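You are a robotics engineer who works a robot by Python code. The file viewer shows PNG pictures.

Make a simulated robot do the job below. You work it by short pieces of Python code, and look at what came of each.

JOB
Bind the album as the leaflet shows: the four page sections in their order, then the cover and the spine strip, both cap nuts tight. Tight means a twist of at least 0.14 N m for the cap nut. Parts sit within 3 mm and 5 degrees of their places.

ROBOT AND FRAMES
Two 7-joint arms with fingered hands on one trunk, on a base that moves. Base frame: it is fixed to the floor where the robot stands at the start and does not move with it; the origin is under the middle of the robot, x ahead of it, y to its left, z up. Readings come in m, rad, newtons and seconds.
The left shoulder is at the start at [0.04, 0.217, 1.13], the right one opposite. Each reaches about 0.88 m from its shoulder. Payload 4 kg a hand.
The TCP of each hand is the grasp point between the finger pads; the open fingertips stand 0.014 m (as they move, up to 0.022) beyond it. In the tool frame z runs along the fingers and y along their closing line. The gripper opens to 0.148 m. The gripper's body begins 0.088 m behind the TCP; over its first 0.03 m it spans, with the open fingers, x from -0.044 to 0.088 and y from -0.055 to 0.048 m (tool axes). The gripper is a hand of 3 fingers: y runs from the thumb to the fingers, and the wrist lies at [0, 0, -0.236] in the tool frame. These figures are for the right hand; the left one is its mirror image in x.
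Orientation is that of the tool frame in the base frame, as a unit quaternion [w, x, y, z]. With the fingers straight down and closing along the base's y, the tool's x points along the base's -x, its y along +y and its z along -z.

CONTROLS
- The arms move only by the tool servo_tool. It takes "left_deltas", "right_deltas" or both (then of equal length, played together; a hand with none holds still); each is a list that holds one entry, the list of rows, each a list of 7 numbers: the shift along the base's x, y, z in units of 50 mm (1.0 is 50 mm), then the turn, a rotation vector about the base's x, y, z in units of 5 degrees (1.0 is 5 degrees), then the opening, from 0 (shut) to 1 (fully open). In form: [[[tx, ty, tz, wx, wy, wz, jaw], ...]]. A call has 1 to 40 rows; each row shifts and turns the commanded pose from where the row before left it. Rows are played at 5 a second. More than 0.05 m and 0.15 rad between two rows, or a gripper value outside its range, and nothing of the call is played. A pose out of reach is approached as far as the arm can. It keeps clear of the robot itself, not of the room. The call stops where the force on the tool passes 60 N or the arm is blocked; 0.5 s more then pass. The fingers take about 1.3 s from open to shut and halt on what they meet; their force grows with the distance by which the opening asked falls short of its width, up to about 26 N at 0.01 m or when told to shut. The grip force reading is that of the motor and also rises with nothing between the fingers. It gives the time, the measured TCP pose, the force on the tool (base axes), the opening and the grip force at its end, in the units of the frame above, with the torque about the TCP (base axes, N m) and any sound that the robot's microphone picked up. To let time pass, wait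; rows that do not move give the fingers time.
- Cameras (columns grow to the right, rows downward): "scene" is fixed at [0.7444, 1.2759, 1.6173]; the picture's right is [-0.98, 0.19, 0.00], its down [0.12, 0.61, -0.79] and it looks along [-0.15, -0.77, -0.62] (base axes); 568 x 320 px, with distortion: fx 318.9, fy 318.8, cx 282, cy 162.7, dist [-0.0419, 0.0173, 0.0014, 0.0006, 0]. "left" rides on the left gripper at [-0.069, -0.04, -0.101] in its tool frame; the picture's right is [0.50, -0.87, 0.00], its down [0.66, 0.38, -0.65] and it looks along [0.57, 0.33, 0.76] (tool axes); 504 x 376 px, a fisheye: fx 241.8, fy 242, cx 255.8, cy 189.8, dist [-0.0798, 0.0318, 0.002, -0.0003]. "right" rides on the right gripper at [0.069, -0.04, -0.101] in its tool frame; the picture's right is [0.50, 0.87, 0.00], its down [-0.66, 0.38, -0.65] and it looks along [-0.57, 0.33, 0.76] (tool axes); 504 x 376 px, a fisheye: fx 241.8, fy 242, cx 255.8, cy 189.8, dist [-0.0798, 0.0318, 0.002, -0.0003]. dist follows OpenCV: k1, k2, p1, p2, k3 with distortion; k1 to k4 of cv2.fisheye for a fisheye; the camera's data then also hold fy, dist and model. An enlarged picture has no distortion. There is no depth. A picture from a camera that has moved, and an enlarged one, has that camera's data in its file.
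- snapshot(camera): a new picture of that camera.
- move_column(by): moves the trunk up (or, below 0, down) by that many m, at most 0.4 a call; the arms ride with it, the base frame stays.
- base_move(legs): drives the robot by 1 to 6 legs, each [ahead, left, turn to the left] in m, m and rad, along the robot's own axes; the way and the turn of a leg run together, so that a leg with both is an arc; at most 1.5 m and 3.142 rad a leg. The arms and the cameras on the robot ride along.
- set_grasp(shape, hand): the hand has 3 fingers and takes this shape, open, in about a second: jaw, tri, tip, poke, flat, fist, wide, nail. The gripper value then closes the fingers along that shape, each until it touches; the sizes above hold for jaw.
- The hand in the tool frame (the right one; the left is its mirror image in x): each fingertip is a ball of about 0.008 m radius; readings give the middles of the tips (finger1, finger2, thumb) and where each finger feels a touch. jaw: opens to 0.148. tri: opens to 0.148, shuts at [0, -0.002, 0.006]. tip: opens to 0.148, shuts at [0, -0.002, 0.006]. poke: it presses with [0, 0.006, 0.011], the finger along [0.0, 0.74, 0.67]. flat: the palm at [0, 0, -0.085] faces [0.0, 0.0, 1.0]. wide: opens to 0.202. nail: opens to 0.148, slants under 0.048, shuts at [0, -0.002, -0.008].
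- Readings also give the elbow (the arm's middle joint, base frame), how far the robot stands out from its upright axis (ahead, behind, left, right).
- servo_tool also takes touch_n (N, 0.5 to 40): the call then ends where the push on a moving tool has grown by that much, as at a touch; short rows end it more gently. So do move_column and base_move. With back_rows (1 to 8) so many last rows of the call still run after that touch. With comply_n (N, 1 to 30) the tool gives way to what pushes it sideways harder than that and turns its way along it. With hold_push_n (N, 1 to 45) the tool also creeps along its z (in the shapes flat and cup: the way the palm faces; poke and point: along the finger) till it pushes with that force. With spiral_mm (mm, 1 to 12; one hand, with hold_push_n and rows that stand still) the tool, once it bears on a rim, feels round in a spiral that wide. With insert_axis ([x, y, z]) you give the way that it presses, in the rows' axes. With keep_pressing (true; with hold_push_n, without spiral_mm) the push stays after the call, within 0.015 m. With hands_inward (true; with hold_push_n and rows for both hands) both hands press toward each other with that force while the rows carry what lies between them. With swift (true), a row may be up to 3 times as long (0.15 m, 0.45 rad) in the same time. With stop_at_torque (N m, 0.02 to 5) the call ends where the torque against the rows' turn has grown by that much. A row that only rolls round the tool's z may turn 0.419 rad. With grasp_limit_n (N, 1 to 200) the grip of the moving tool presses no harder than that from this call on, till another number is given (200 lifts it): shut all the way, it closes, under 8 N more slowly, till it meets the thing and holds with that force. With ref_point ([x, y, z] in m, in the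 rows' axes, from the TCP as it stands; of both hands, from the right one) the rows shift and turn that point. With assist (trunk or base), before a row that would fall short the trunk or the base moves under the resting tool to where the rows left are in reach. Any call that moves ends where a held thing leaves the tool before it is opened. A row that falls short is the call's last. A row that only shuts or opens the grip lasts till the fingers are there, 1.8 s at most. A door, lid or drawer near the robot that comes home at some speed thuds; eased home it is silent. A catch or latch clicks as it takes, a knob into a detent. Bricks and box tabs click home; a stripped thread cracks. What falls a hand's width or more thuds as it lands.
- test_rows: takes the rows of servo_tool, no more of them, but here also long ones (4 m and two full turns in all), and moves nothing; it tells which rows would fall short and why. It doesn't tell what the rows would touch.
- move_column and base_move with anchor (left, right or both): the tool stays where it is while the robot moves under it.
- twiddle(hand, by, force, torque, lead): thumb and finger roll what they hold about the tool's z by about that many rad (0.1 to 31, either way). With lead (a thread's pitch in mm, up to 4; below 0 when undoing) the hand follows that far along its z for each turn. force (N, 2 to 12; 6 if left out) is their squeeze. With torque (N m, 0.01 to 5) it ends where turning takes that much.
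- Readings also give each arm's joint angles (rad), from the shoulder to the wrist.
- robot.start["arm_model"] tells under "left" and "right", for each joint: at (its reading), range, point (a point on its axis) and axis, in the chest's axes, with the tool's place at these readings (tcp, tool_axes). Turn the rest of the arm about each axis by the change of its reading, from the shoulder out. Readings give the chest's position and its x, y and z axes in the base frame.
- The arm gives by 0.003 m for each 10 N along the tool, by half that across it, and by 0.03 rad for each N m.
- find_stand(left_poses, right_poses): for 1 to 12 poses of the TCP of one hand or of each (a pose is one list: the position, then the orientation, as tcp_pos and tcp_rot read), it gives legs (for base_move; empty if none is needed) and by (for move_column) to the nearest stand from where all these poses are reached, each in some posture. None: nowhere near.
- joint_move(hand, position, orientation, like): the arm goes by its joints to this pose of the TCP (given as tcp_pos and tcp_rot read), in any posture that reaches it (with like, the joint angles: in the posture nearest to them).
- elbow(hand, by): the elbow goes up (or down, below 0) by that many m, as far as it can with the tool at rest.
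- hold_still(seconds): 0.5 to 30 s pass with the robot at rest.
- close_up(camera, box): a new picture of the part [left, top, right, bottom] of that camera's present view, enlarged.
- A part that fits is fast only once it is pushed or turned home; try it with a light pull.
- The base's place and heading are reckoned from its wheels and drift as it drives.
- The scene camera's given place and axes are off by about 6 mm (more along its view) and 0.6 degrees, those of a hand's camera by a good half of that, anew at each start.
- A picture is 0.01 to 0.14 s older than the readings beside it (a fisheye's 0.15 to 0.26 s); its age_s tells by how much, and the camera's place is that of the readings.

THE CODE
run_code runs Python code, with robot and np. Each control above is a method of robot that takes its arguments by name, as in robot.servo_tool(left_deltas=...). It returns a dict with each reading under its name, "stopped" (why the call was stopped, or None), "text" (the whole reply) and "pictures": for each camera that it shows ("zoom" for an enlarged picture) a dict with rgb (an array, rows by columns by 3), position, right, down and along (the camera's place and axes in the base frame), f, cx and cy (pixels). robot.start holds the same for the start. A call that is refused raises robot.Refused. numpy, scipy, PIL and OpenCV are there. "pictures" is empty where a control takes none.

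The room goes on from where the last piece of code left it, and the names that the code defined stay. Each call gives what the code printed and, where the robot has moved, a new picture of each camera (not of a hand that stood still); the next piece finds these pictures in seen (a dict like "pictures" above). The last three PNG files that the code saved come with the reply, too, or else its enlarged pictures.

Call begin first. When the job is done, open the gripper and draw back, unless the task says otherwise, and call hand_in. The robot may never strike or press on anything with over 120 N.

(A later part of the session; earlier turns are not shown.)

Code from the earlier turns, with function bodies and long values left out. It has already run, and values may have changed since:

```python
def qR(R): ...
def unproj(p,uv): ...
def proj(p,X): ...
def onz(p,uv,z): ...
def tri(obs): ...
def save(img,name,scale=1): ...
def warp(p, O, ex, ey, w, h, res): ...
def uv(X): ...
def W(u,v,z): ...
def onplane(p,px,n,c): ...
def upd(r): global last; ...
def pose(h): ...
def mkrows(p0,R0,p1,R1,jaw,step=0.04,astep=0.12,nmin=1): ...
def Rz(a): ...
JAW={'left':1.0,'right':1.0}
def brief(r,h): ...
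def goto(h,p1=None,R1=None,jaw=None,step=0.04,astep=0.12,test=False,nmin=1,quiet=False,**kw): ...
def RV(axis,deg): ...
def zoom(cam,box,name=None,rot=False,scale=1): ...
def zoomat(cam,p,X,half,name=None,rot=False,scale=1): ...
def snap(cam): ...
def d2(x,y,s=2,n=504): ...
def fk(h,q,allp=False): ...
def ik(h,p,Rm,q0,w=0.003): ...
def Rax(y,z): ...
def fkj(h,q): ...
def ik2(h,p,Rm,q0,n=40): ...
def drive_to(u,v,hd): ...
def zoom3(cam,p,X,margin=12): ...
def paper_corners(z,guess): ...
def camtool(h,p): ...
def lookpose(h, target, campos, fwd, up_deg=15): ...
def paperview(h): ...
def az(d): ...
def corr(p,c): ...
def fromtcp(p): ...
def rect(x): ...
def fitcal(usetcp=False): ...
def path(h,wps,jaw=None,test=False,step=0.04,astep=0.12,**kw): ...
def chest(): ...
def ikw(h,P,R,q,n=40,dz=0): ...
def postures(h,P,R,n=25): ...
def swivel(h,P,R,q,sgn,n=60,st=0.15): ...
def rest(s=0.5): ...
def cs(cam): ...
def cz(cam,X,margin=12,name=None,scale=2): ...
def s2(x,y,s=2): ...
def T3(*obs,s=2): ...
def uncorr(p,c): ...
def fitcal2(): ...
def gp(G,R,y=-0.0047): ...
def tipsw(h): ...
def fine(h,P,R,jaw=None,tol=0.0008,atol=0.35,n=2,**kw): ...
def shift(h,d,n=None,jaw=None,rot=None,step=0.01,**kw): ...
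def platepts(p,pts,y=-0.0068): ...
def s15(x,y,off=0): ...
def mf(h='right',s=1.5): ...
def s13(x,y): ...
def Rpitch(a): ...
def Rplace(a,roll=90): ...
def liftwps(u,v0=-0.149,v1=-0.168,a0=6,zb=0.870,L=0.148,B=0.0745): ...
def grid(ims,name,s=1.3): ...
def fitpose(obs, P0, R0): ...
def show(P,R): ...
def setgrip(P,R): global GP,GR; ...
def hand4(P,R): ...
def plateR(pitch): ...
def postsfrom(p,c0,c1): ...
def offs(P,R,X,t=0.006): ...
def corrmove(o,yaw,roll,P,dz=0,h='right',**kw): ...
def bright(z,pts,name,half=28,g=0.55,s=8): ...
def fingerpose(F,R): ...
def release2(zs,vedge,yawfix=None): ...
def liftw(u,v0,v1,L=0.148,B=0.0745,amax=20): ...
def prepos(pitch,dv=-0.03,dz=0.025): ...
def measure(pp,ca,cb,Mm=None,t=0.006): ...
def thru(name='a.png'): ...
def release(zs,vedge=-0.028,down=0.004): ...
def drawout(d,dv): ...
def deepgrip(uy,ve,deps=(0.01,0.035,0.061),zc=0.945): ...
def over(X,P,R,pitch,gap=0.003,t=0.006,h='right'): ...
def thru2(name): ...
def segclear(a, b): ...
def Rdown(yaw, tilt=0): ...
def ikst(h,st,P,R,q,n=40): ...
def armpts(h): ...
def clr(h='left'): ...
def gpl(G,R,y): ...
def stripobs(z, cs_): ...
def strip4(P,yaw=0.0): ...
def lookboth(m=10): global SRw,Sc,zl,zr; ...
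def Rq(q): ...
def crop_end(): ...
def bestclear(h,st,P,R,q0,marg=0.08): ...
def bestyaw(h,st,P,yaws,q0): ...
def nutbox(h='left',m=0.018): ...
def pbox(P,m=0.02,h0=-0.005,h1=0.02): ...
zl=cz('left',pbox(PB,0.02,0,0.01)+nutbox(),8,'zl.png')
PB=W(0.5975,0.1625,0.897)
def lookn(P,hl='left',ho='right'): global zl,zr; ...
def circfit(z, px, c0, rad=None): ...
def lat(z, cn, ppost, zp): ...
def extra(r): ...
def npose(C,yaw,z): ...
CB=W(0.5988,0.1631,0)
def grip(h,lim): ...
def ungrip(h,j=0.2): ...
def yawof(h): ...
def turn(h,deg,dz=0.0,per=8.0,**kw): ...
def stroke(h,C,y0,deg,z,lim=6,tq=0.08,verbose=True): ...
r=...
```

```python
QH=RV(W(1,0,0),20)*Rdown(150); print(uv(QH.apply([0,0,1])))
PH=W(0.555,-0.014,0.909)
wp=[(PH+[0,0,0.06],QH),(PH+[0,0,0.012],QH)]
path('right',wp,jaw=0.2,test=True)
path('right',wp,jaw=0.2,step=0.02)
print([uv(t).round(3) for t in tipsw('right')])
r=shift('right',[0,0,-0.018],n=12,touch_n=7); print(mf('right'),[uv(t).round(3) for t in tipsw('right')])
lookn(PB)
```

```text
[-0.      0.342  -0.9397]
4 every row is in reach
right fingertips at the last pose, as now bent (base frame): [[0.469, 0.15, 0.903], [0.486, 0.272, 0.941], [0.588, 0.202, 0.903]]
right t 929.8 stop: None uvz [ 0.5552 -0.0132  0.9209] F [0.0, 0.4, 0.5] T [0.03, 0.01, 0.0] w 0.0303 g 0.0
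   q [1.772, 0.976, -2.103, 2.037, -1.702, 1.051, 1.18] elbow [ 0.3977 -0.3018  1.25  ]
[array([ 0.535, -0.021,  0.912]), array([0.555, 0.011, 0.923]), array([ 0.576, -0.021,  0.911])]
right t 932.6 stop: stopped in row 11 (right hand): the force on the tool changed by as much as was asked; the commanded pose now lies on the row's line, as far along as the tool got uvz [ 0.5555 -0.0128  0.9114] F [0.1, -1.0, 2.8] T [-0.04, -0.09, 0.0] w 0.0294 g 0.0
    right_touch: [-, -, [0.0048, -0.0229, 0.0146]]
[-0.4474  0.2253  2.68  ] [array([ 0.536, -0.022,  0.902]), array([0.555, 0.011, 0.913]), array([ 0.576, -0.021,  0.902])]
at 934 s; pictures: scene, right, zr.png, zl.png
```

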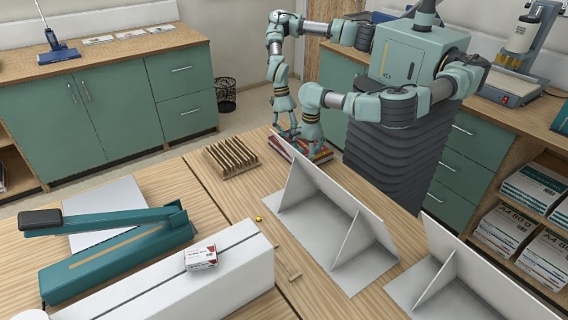

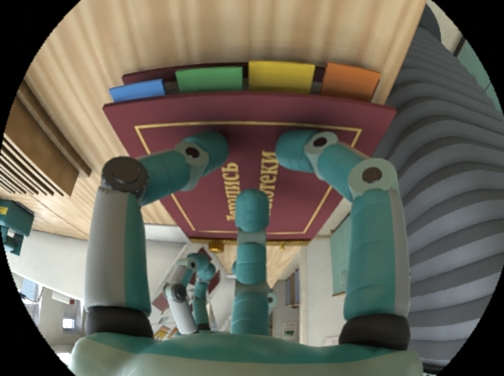

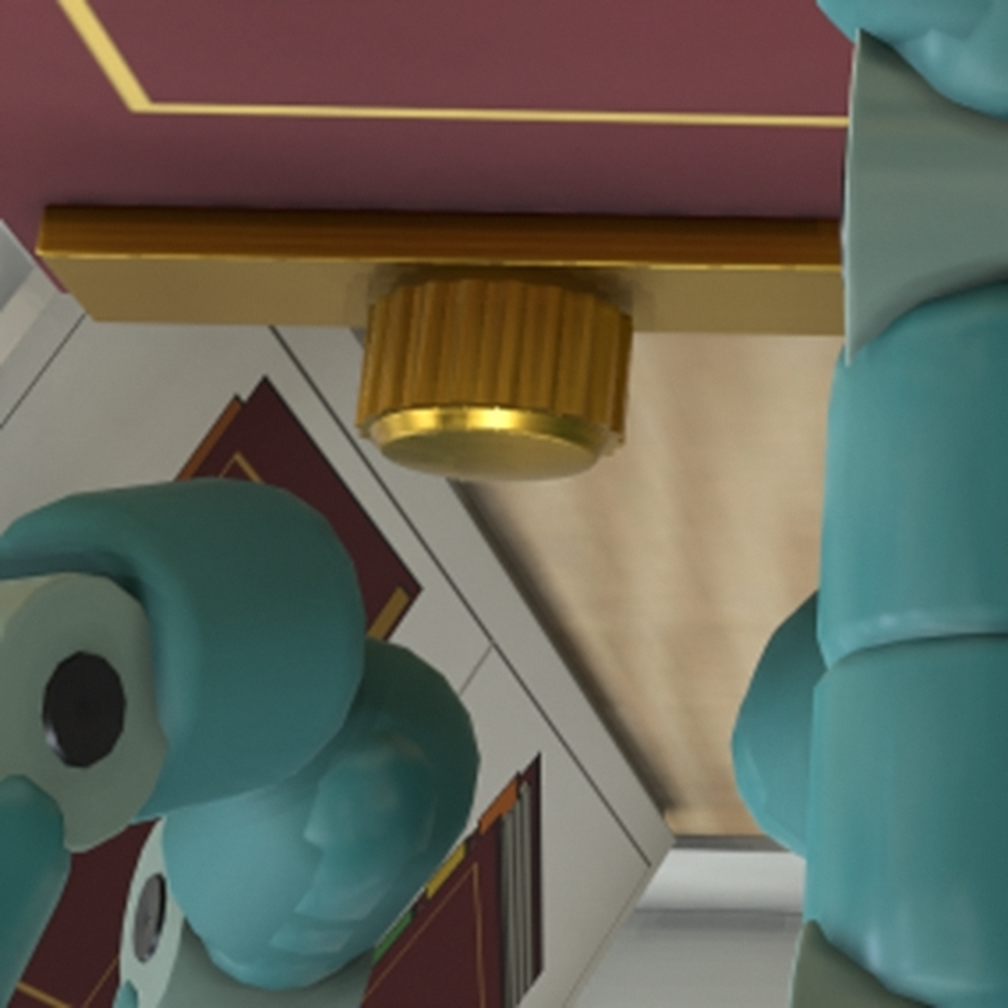

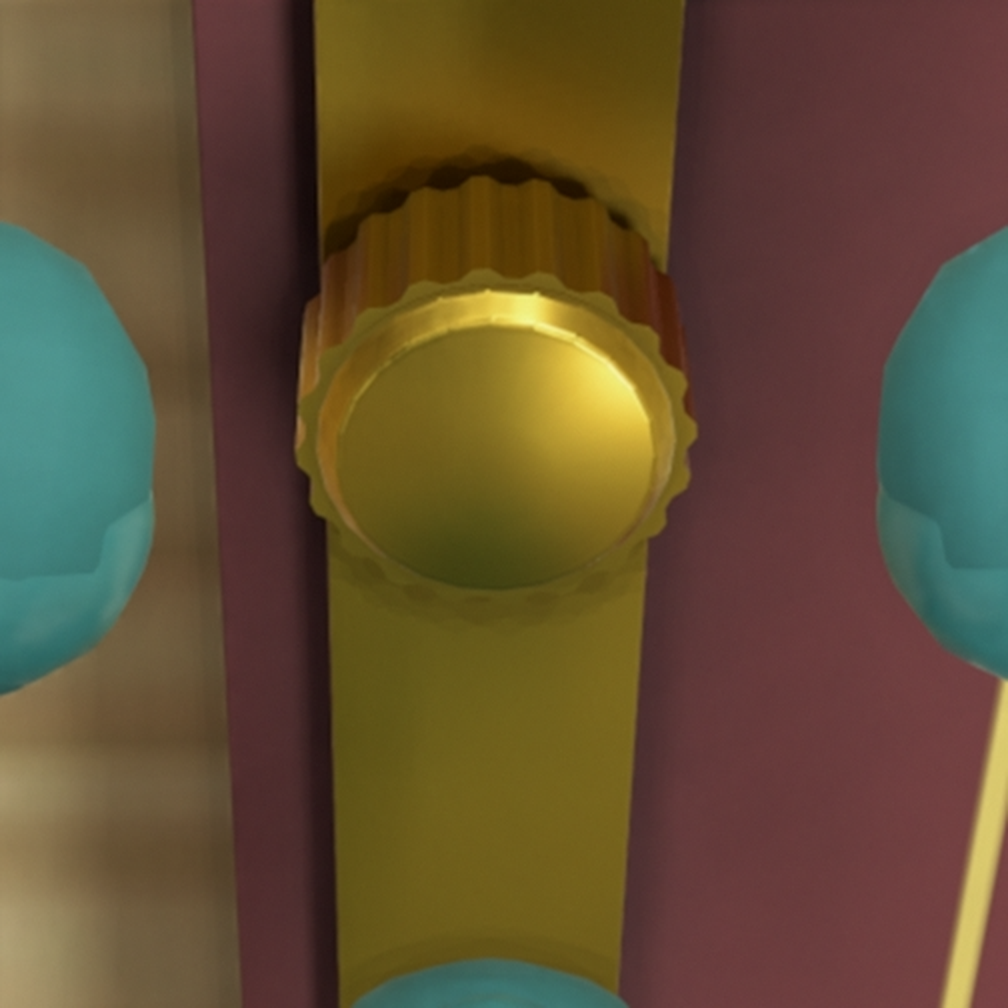

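```python
shift('right',[0,0,-0.0015],n=3); print(mf('right'))
c=onz(zl,[s2(495,457)],0.9072)[0]+W(0.0027,0.0007,0); print(uv(c)); CB=np.r_[c[:2],0]
goto('left',*npose(CB,120,0.90),jaw=0.2,step=0.01)
for i in range(3):
    r=stroke('left',CB,120,120,0.8968)
    print('   right F',r['right_force'])
    if r['stopped']: break
ungrip('left',0.25); shift('left',[0,0,0.02],n=2); path('left',[npose(CB,y,0.92) for y in (40,80,120)],astep=0.14); rest(); lookn(PB)
```

```text
right t 934.7 stop: None uvz [ 0.5542 -0.0141  0.9109] F [-0.3, -0.3, 4.3] T [-0.01, -0.11, -0.02] w 0.0305 g 0.0
    right_touch: [-, -, [0.006, -0.025, 0.015]]
[ 0.0991 -0.402   5.56  ]
[0.601  0.1631 0.9072]
left t 937.4 stop: None uvz [0.6026 0.164  0.9002] F [-0.6, -1.0, 0.1] T [-0.04, 0.01, 0.02] w 0.0291 g 0.0
grip (0.0159, 4.2, [-0.0088, -0.0083, -0.0077], 0.896) -> yaw -0.0 z 0.8959 w 0.0162 F [0.0, -5.2, -0.6] Tz 0.02 [-0.0079, -0.0085, -0.0082] None []
   right F [-0.6, 0.5, 5.7]
grip (0.0169, 6.2, [-0.0082, -0.0088, -0.0085], 0.8971) -> yaw -0.2 z 0.8969 w 0.017 F [-1.0, -2.9, 0.4] Tz 0.07 [-0.0092, -0.009, -0.0091] None []
   right F [0.1, 0.3, 5.9]
grip (0.0175, 4.3, [-0.0094, -0.0084, -0.0096], 0.8962) -> yaw -0.1 z 0.897 w 0.0163 F [0.4, 0.6, -0.8] Tz 0.06 [-0.009, -0.0089, -0.0078] None []
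   right F [0.2, -0.2, 7.9]
left t 973.1 stop: None uvz [0.6008 0.1634 0.9179] F [0.0, 0.3, -0.5] T [0.0, -0.03, 0.0] w 0.0359 g 0.1
    right_touch: [[0.0213, 0.0074, 0.0146], -, [0.0053, -0.0243, 0.0151]]
left t 976.9 stop: None uvz [0.6    0.1637 0.9201] F [0.4, 0.8, 0.1] T [0.04, -0.01, -0.01] w 0.0359 g 0.1
   q [1.623, 0.096, -1.845, 1.559, -1.972, 1.548, -0.061] elbow [0.5312 0.4258 1.2279]
at 977 s; pictures: scene, zr.png, zl.png
```

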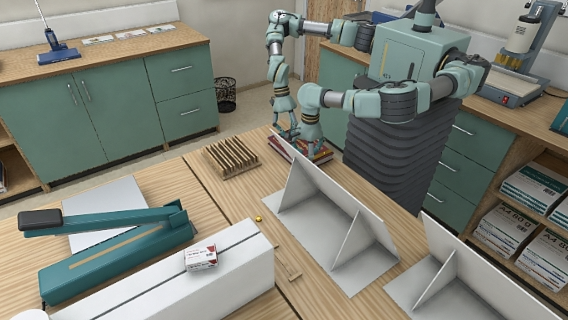

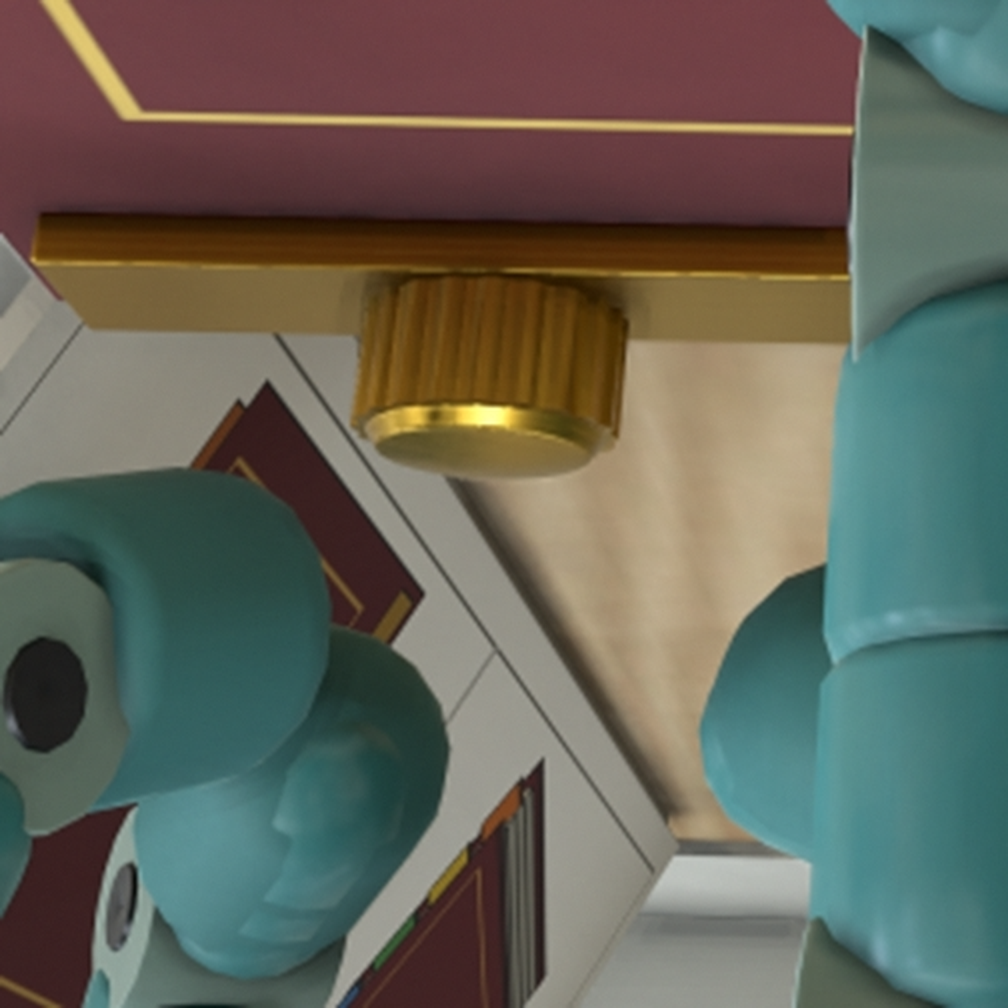

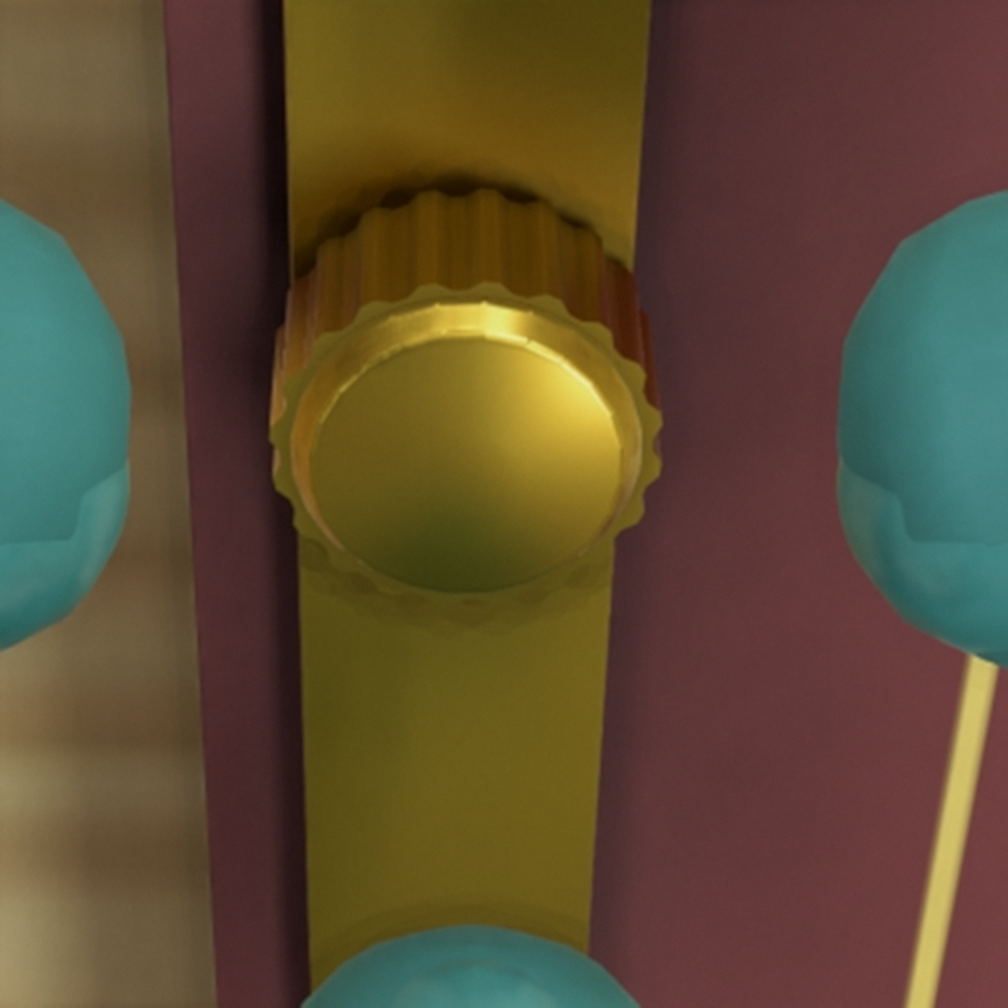

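```python
def tz(h,n=6):
    v=[]
    for i in range(n):
        r=upd(robot.hold_still(seconds=0.5)); v.append(r[h+'_wrist_torque'][2])
    return round(float(np.mean(v)),3),round(float(np.std(v)),3)
print('free',tz('left'))
goto('left',*npose(CB,120,0.90),jaw=0.2,step=0.01)
for i in range(4):
    r=stroke('left',CB,120,120,0.8966,lim=8,tq=0.1)
    print('   right F',r['right_force'],'tz',tz('left',4))
    if r['stopped']: break
lookn(PB)
```

```text
free (0.002, 0.007)
left t 981.6 stop: None uvz [0.6021 0.1639 0.8992] F [-0.2, -0.5, -0.5] T [0.0, -0.01, -0.06] w 0.0289 g 0.1
grip (0.0162, 5.3, [-0.0086, -0.0091, -0.0089], 0.8962) -> yaw -0.3 z 0.8967 w 0.0156 F [-0.8, -3.7, -1.2] Tz 0.0 [-0.0083, -0.0086, -0.0078] None []
   right F [0.9, -0.9, 6.5] tz (0.013, 0.004)
grip (0.0161, 5.6, [-0.008, -0.0087, -0.0089], 0.8954) -> yaw 0.2 z 0.896 w 0.0158 F [-3.1, 1.7, 0.5] Tz 0.03 [-0.0076, -0.0091, -0.01] None []
   right F [0.7, -1.5, 6.6] tz (0.01, 0.01)
grip (0.0174, 5.0, [-0.0091, -0.009, -0.0087], 0.896) -> yaw -0.3 z 0.8973 w 0.0162 F [0.3, 3.0, 0.6] Tz 0.01 [-0.0016, -0.002, -0.002] None []
   right F [0.3, -0.5, 6.5] tz (-0.007, 0.008)
grip (0.0171, 5.3, [-0.0077, -0.0089, -0.0094], 0.8961) -> yaw -0.3 z 0.8984 w 0.0098 F [-0.5, 0.5, 2.5] Tz 0.01 [] None []
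   right F [0.1, 0.2, 2.5] tz (0.005, 0.025)
at 1038 s; pictures: scene, left, zr.png, zl.png
```

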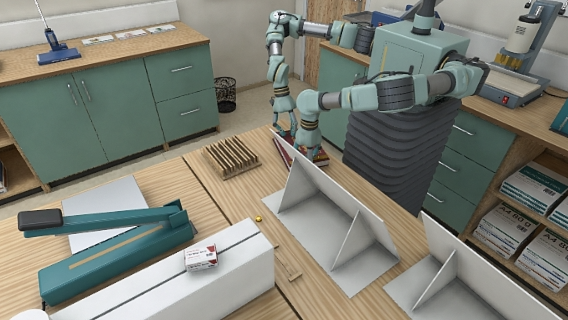

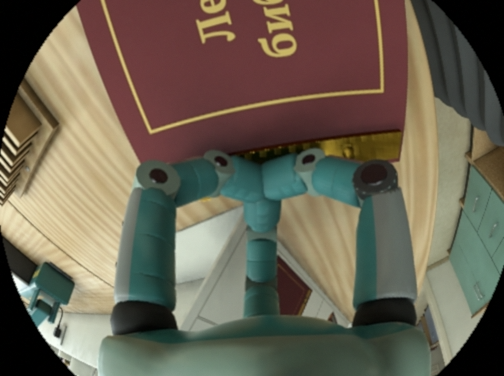

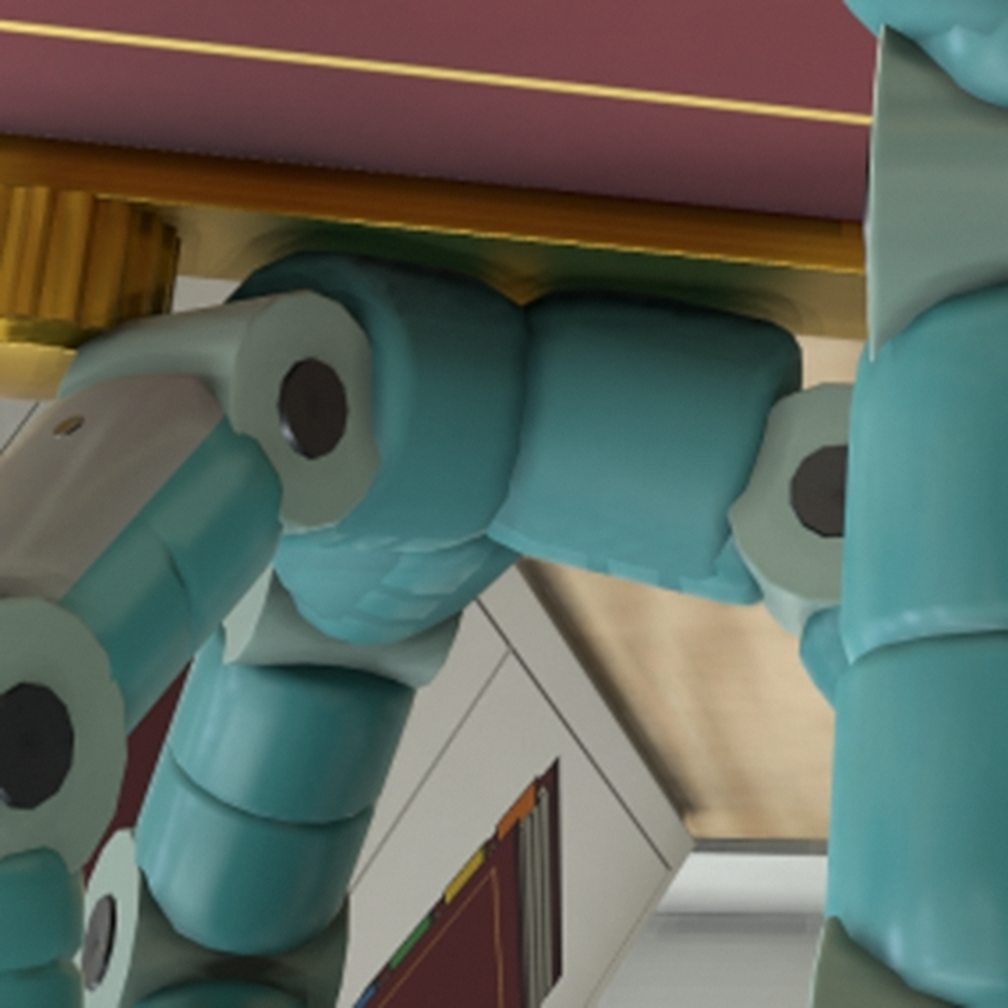

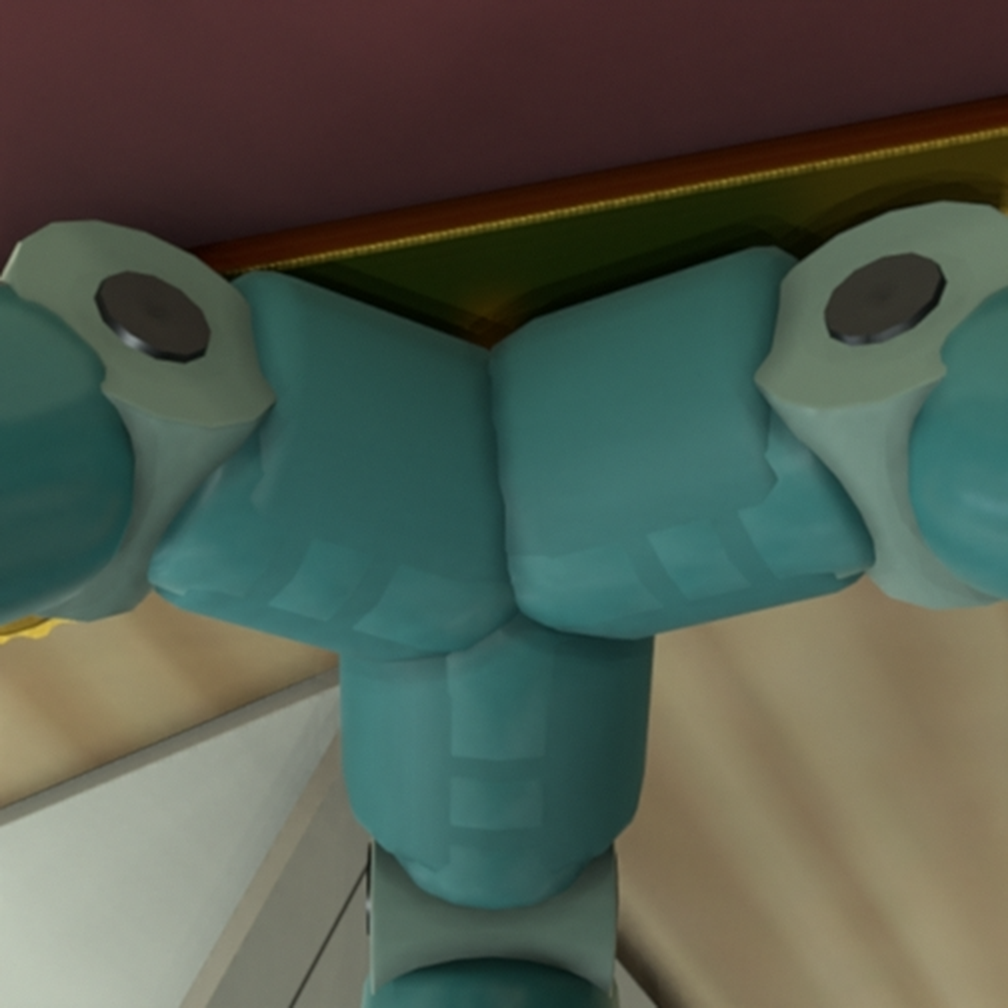

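```python
shift('left',[0,0,0.03],n=4)
shift('left',[0,0,0.05],n=3,jaw=0.5)
path('left',[(W(0.57,0.17,1.0),Rdown(y)) for y in (40,80,110)],astep=0.14); rest()
zl=cz('left',[W(0.45,-0.07,0.87),W(0.70,-0.07,0.87),W(0.45,0.25,0.87),W(0.70,0.25,0.87)],0,'zl.png')
zr=cz('right',[W(0.5,0.16,0.88),W(0.68,0.16,0.91)],4,'zr.png')
```

```text
left t 1043.1 stop: stopped in row 2 (left hand): the held thing left the tool; the commanded pose is now the measured one uvz [0.6026 0.1642 0.8973] F [0.4, -0.8, 0.6] T [-0.01, -0.01, 0.02] w 0.0006 g 7.8
    right_touch: [[0.0212, 0.007, 0.0144], -, [0.005, -0.0239, 0.0148]]
left t 1044.3 stop: None uvz [0.6021 0.1635 0.9469] F [-0.4, -0.3, 0.4] T [-0.01, -0.04, 0.01] w 0.0732 g 0.0
left t 1048.2 stop: None uvz [0.5716 0.1704 1.0002] F [0.6, -0.3, 0.3] T [0.01, -0.01, -0.01] w 0.0731 g 0.1
   q [1.868, 0.126, -1.861, 1.709, -1.754, 1.538, -0.176] elbow [0.5158 0.4375 1.3084]
at 1049 s; pictures: scene, left, zl.png, zr.png
```

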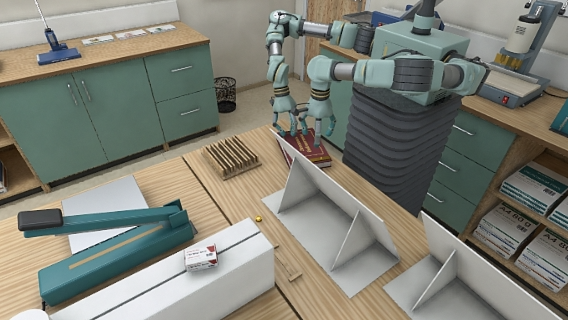

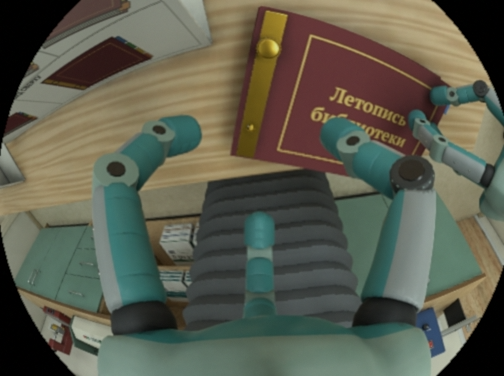

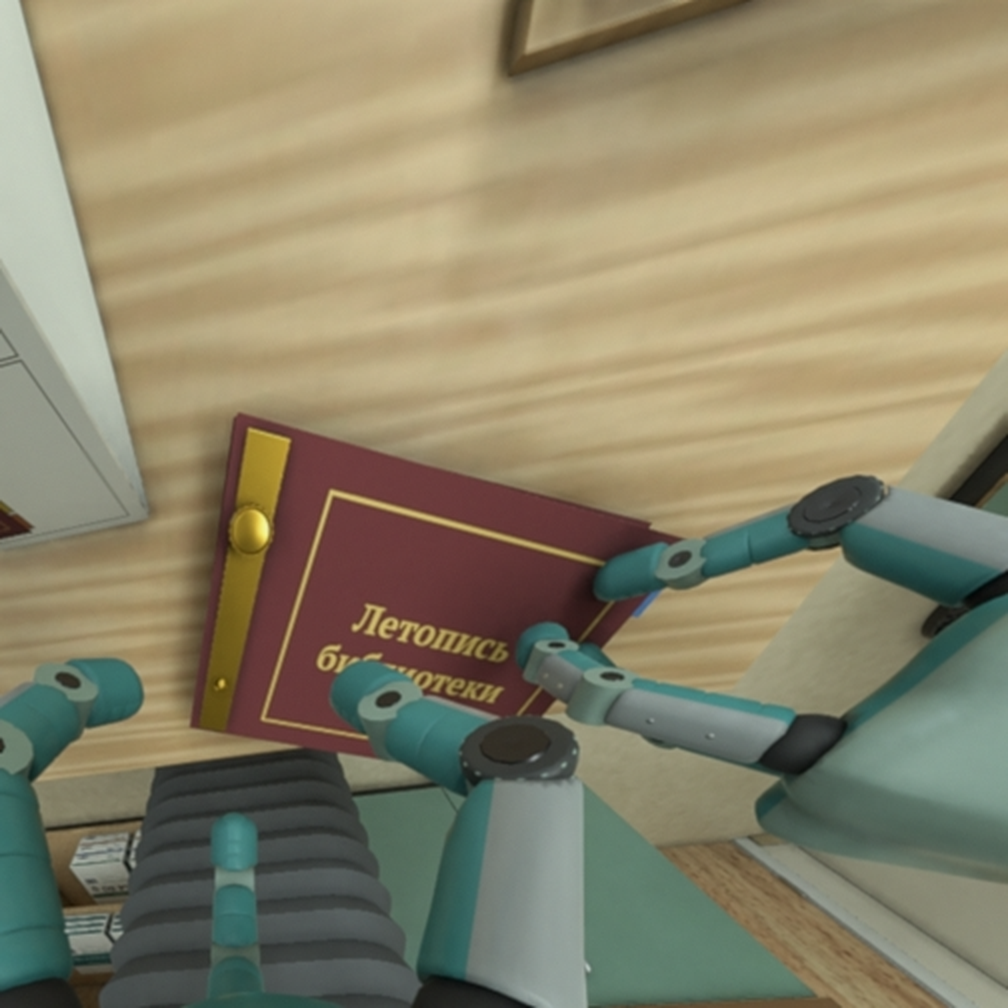

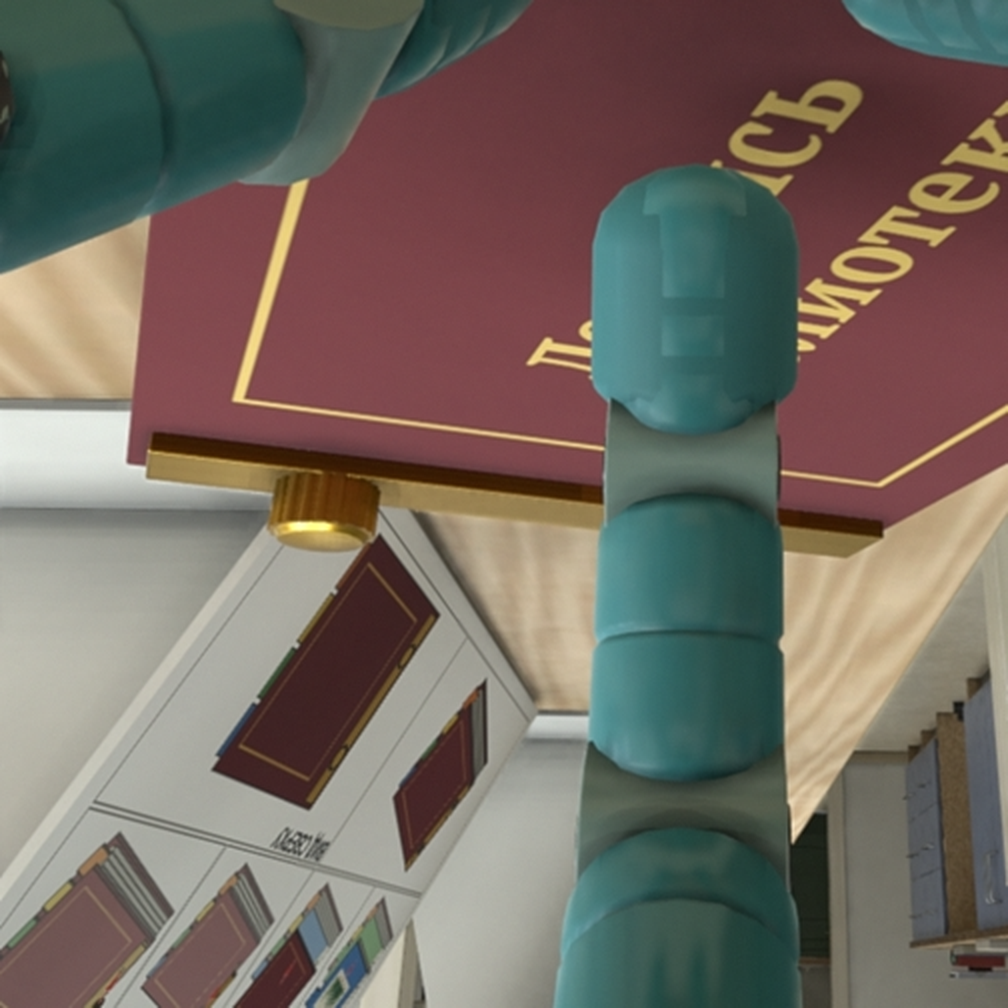

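```python
cc=onz(zl,[s2(236,415),s2(191,727),s2(680,535)],0.892); print('cover corners',uv(cc).round(4).tolist())
nb=onz(zl,[s2(250,531)],0.9055)[0]; pa=onz(zl,[s2(219,685)],0.9037)[0]; print('nut',uv(nb),'postA',uv(pa),'yaw',np.degrees(np.arctan2(*(uv(nb-pa)[[1,0]]))))
print('leaflet corner',uv(onz(zl,[s2(147,517)],0.8614)[0]))
zr=cz('right',[W(0.45,-0.03,0.86),W(0.63,-0.08,0.86),W(0.45,-0.03,0.895),W(0.63,-0.08,0.895)],4,'zr.png')
```

```text
cover corners [[0.6637, 0.1558, 0.892], [0.52, 0.2094, 0.892], [0.5873, -0.0486, 0.892]]
nut [0.6252 0.1556 0.9055] postA [0.5529 0.1834 0.9037] yaw -21.065700491928425
leaflet corner [0.6353 0.2086 0.8614]
at 1049 s; pictures: zr.png
```

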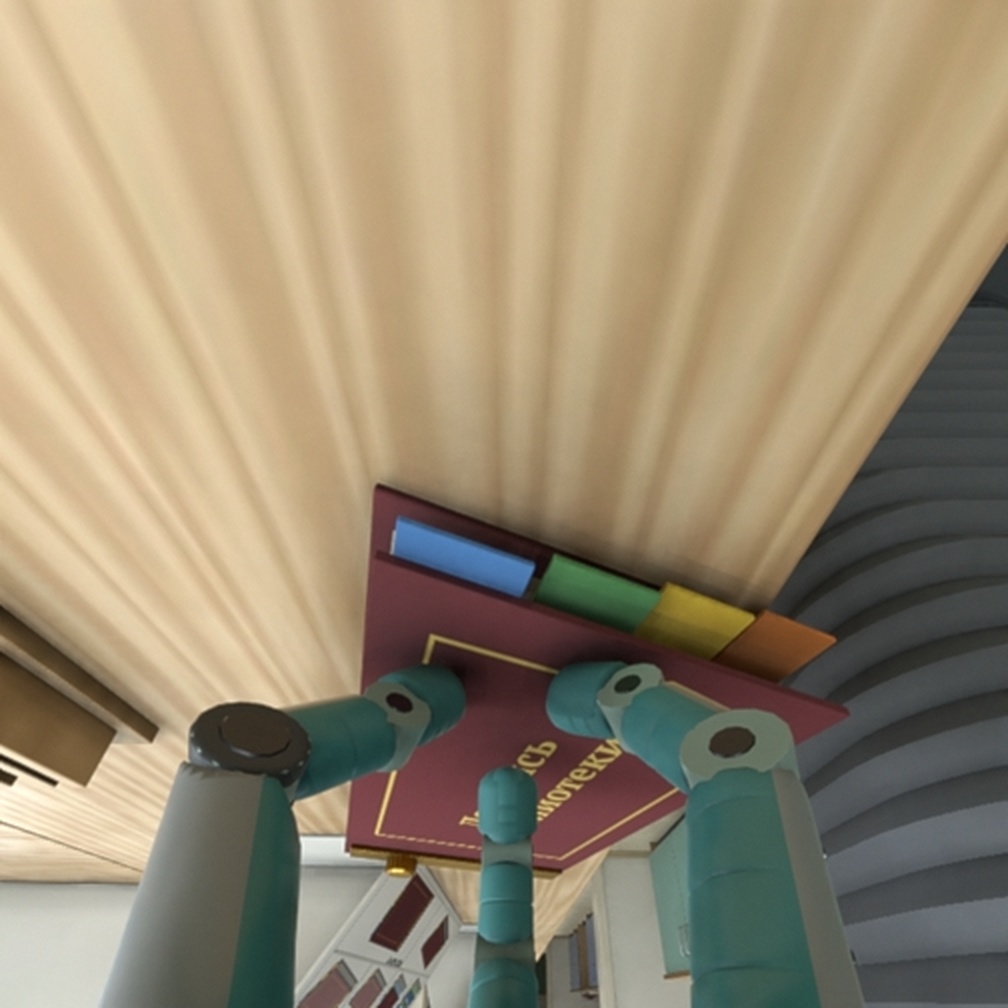

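```python
print('back corner',uv(onz(zr,[s2(376,489)],0.8645)[0]),'cover corners',uv(onz(zr,[s2(373,557),s2(850,713)],0.892)))
shift('right',[0,0,0.06],n=3)
goto('left',W(0.5,0.32,1.03),Rdown(110))
goto('right',W(0.50,-0.03,1.0),Rdown(150),jaw=0.9); rest()
zr=cz('right',[W(0.43,0.01,0.86),W(0.6,-0.07,0.86),W(0.43,0.01,0.895),W(0.6,-0.07,0.895)],0,'zr.png')
```

```text
back corner [ 0.5885 -0.0609  0.8645] cover corners [[ 0.5844 -0.0613  0.892 ]
 [ 0.4422 -0.0076  0.892 ]]
right t 1049.9 stop: None uvz [ 0.5544 -0.0155  0.969 ] F [0.5, -0.2, -0.4] T [0.02, 0.05, 0.05] w 0.0292 g 0.0
left t 1051.4 stop: None uvz [0.4971 0.3182 1.0291] F [-0.4, 0.0, 0.0] T [-0.01, -0.03, 0.0] w 0.0731 g 0.0
   off by [-0.0029 -0.0018 -0.0009] 0.5 deg
right t 1052.6 stop: None uvz [ 0.5012 -0.0287  1.0011] F [-0.6, 0.3, 0.3] T [0.0, -0.03, 0.0] w 0.1278 g 0.1
at 1053 s; pictures: scene, right, left, zr.png
```

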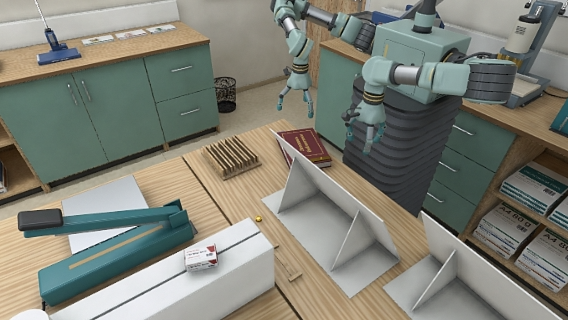

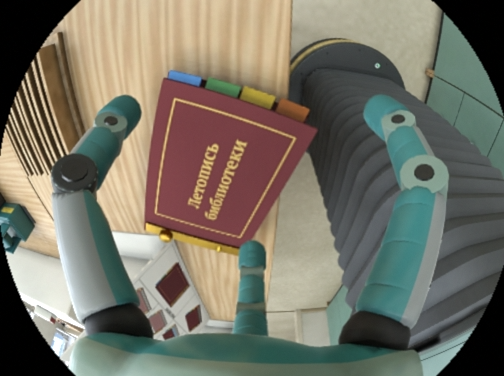

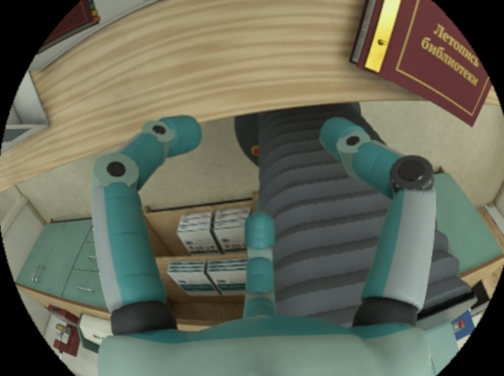

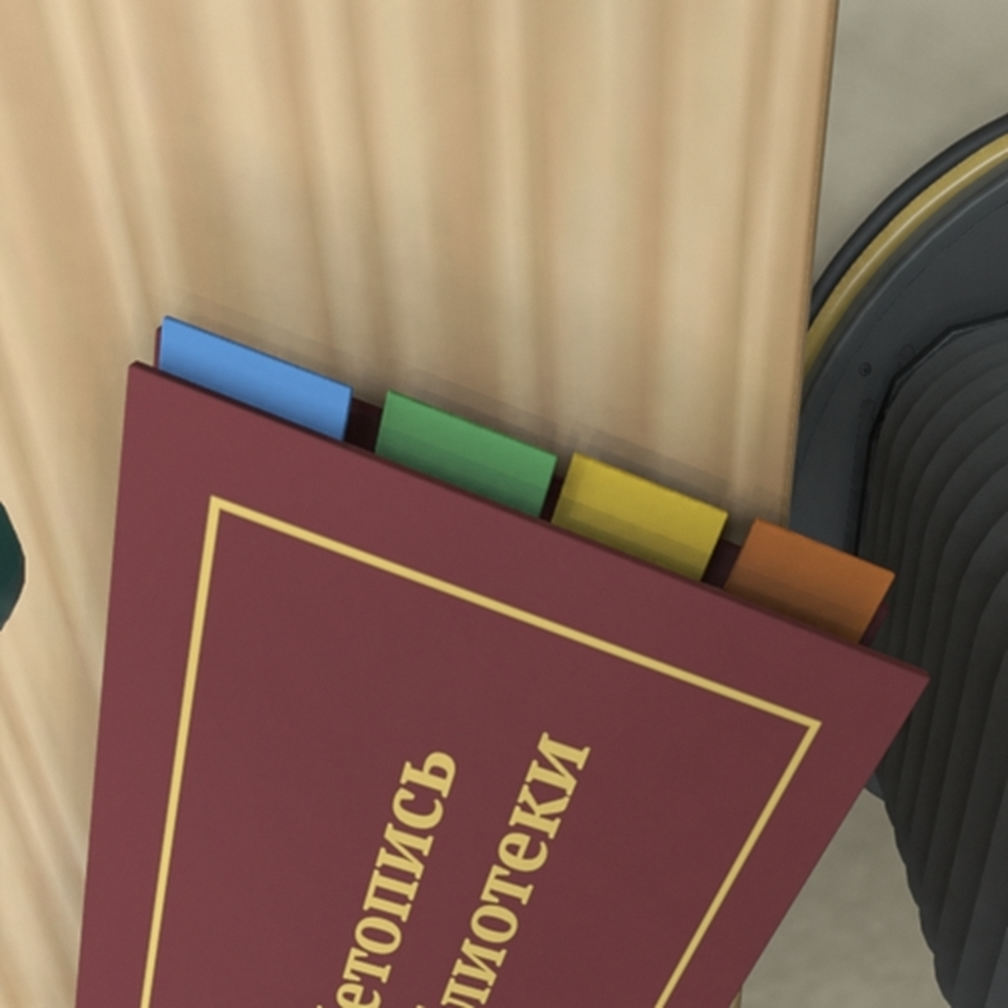

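```python
cv=uv(onz(zr,[s2(130,368),s2(930,681)],0.892)); print('cover',cv)
ax=(cv[0]-cv[1])[:2]; L=np.linalg.norm(ax); ax/=L; ay=np.array([-ax[1],ax[0]]); print(L,np.degrees(np.arctan2(ax[1],ax[0])))
mid=cv.mean(0)[:2]
def alb(px,z): 
    X=uv(onz(zr,[s2(*p) for p in px],z)); return np.stack([(X[:,:2]-mid)@ax,(X[:,:2]-mid)@ay],1).round(4)*1000
for nm,px,z in (('blue',[(165,320),(352,387)],0.889),('green',[(388,394),(557,459)],0.8828),('yellow',[(574,455),(728,514)],0.8767),('orange',[(757,521),(894,575)],0.8706),('back',[(157,331),(885,613)],0.8645)):
    print(nm,alb(px,z).tolist(),alb(px,z-0.003).tolist())
```

```text
cover [[ 0.5849 -0.06    0.892 ]
 [ 0.4399 -0.0048  0.892 ]]
0.15514934750484913 -20.875379578343736
blue [[73.7, -8.5], [42.6, -9.9]] [[74.5, -7.6], [43.0, -9.0]]
green [[37.199999999999996, -9.2], [5.6, -9.799999999999999]] [[37.5, -8.3], [5.5, -8.9]]
yellow [[2.6, -9.9], [-29.1, -10.6]] [[2.4, -9.0], [-29.7, -9.799999999999999]]
orange [[-36.3, -9.799999999999999], [-67.6, -10.3]] [[-37.0, -8.9], [-68.7, -9.4]]
back [[81.69999999999999, 1.5], [-72.3, -0.5]] [[82.60000000000001, 2.5], [-73.4, 0.5]]
at 1053 s; pictures: none, as the robot has not moved
```

```python
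AC=W(0.553,0.0746,0)
wp=[(AC+[0,0,0.96],Rdown(189)),(AC+[0,0,0.915],Rdown(189))]
path('right',wp,jaw=0.82,step=0.02)
r=shift('right',[0,0,-0.012],n=10,touch_n=6); print(mf('right'),r['right_fingertips'],[uv(t).round(3) for t in tipsw('right')])
r=upd(robot.servo_tool(right_deltas=[[[0,0,0,0,0,0,0.82]]*10],hold_push_n=8)); brief(r,'right'); print(r.get('right_touch'),mf('right'))
```

```text
right t 1056.6 stop: None uvz [0.5539 0.0741 0.9156] F [-0.5, 0.4, 0.5] T [0.02, -0.05, 0.03] w 0.1186 g 0.1
   q [1.85, 0.492, -2.173, 2.037, -1.888, 1.23, 0.984] elbow [ 0.4951 -0.1607  1.2911]
right t 1058.7 stop: None uvz [0.5541 0.0738 0.9063] F [0.3, -1.2, 4.2] T [-0.08, 0.11, 0.05] w 0.1186 g 0.0
    right_touch: [[0.0624, 0.0358, 0.0147], [-0.0628, 0.0356, 0.0132], -]
[0.0842 0.0944 5.35  ] [[0.0588, 0.0342, 0.0058], [-0.0593, 0.0333, 0.0062], [0.0, -0.0688, 0.0054]] [array([0.528, 0.01 , 0.9  ]), array([0.511, 0.129, 0.9  ]), array([0.622, 0.084, 0.9  ])]
right t 1062.5 stop: None uvz [0.554  0.0742 0.9062] F [-0.3, 0.6, 7.3] T [-0.02, 0.01, 0.04] w 0.122 g 0.1
[[0.0645, 0.0349, 0.0135], [-0.0626, 0.0357, 0.0143], [-0.0002, -0.0741, 0.0128]] [-0.3278 -0.4577  6.43  ]
at 1064 s; pictures: scene, right
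```

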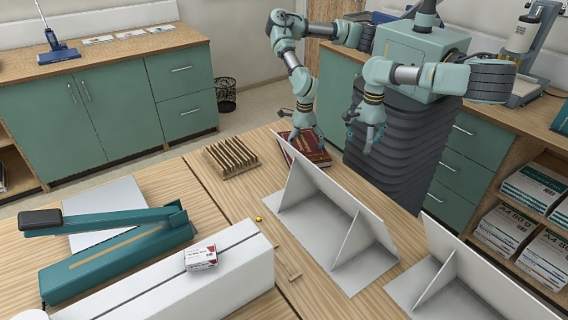

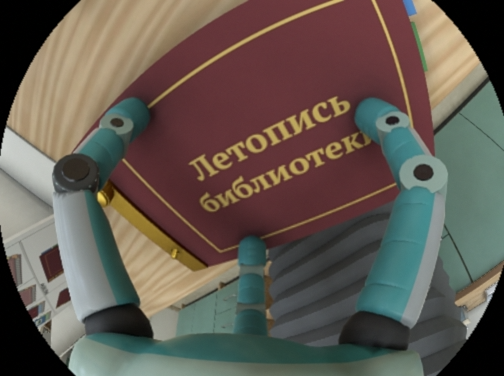

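```python
pa_=cs('right')
r=shift('right',[0,0,0],rot=Rz(7),n=7); print(tz('right',3),r['right_fingertips'],yawof('right'))
pb_=cs('right')
save(np.hstack([pa_['rgb'],pb_['rgb'],(pa_['rgb']//2+pb_['rgb']//2)]),'c.png',1)
```

```text
right t 1066.0 stop: None uvz [0.5534 0.0751 0.9049] F [0.0, 2.0, 8.5] T [-0.18, 0.19, -0.24] w 0.1206 g 0.0
    right_touch: [[0.0639, 0.0347, 0.0135], [-0.0644, 0.0349, 0.0131], -]
(-0.19, 0.024) [[0.06, 0.0337, 0.0054], [-0.0588, 0.0352, 0.0062], [-0.0003, -0.0687, 0.0056]] -164.73837341586747
at 1068 s; pictures: scene, right, c.png
```

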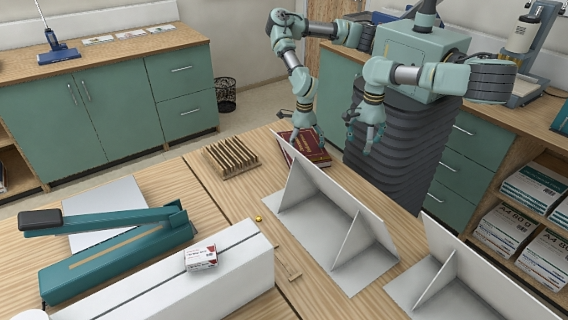

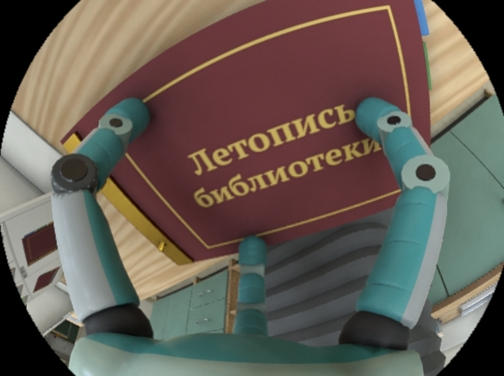

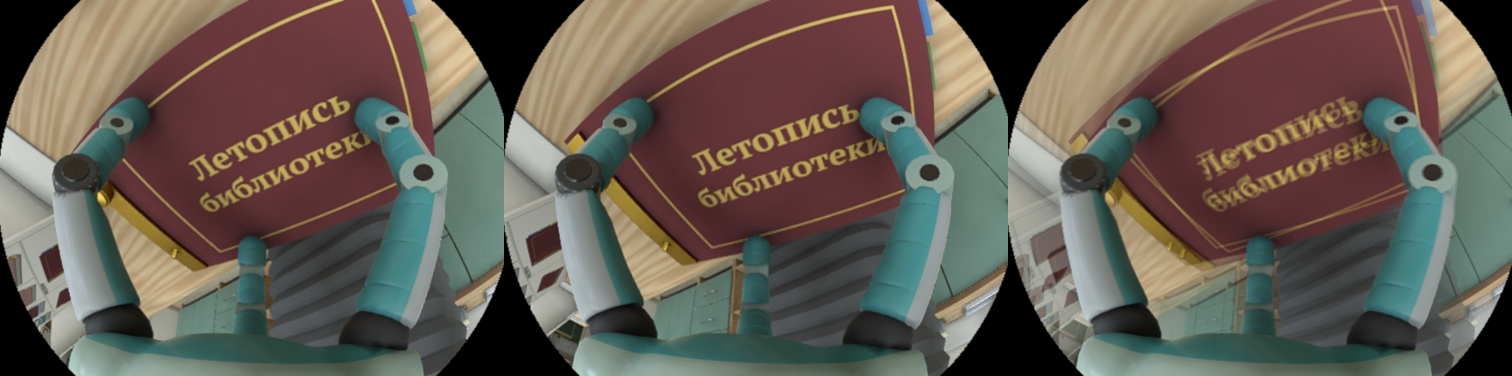

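```python
shift('right',[0,0,0.04],n=2)
r=upd(robot.move_column(by=0.1)); print(r['chest position'])
AX=W(*ax,0); AY=W(*ay,0); CN=W(0.4399,-0.0048,0)
def tpose(T,yaw,r): return np.array(T)+r*az(yaw)+[0,0,0.006],Rdown(yaw)
T0=CN+0.018*AY-0.022*AX
wp=[tpose(T0+[0,0,0.96],235,0.0688),tpose(T0+[0,0,0.860],235,0.0688)]
path('right',wp,test=True)
path('right',wp[:1],step=0.03); rest()
print([uv(t).round(3) for t in tipsw('right')])
zr=cz('right',[T0+W(a,b,0.87) for a in (-0.02,0.07) for b in (-0.05,0.05)],4,'zr.png')
```

```text
right t 1068.6 stop: None uvz [0.5525 0.0727 0.943 ] F [-0.1, 0.1, 1.3] T [-0.01, 0.0, 0.02] w 0.1211 g 0.0
[0.0431, 0.2376, 1.3148]
4 right hand would fall short: row 3 (row 3: joint 4 at its end (1 is at the shoulder); short by 0.047 m and 0.157 rad; another posture of the arm reaches the last pose; with assist the robot looks for a place from which the rows are in reach)
right fingertips at the last pose, as now bent (base frame): [[0.42, 0.073, 0.861], [0.304, 0.096, 0.86], [0.383, 0.186, 0.861]]
right t 1072.6 stop: None uvz [ 0.4226 -0.0148  0.9803] F [0.1, 0.2, -0.5] T [-0.01, 0.0, 0.02] w 0.1211 g 0.1
   q [1.752, 0.827, -2.253, 2.531, -2.361, 1.375, 0.552] elbow [ 0.432  -0.2658  1.3368]
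   off by [0.0363 0.0217 0.0143] 8.3 deg
[array([ 0.442, -0.081,  0.974]), array([ 0.355, -0.   ,  0.974]), array([0.469, 0.035, 0.975])]
at 1073 s; pictures: scene, right, left, zr.png
```

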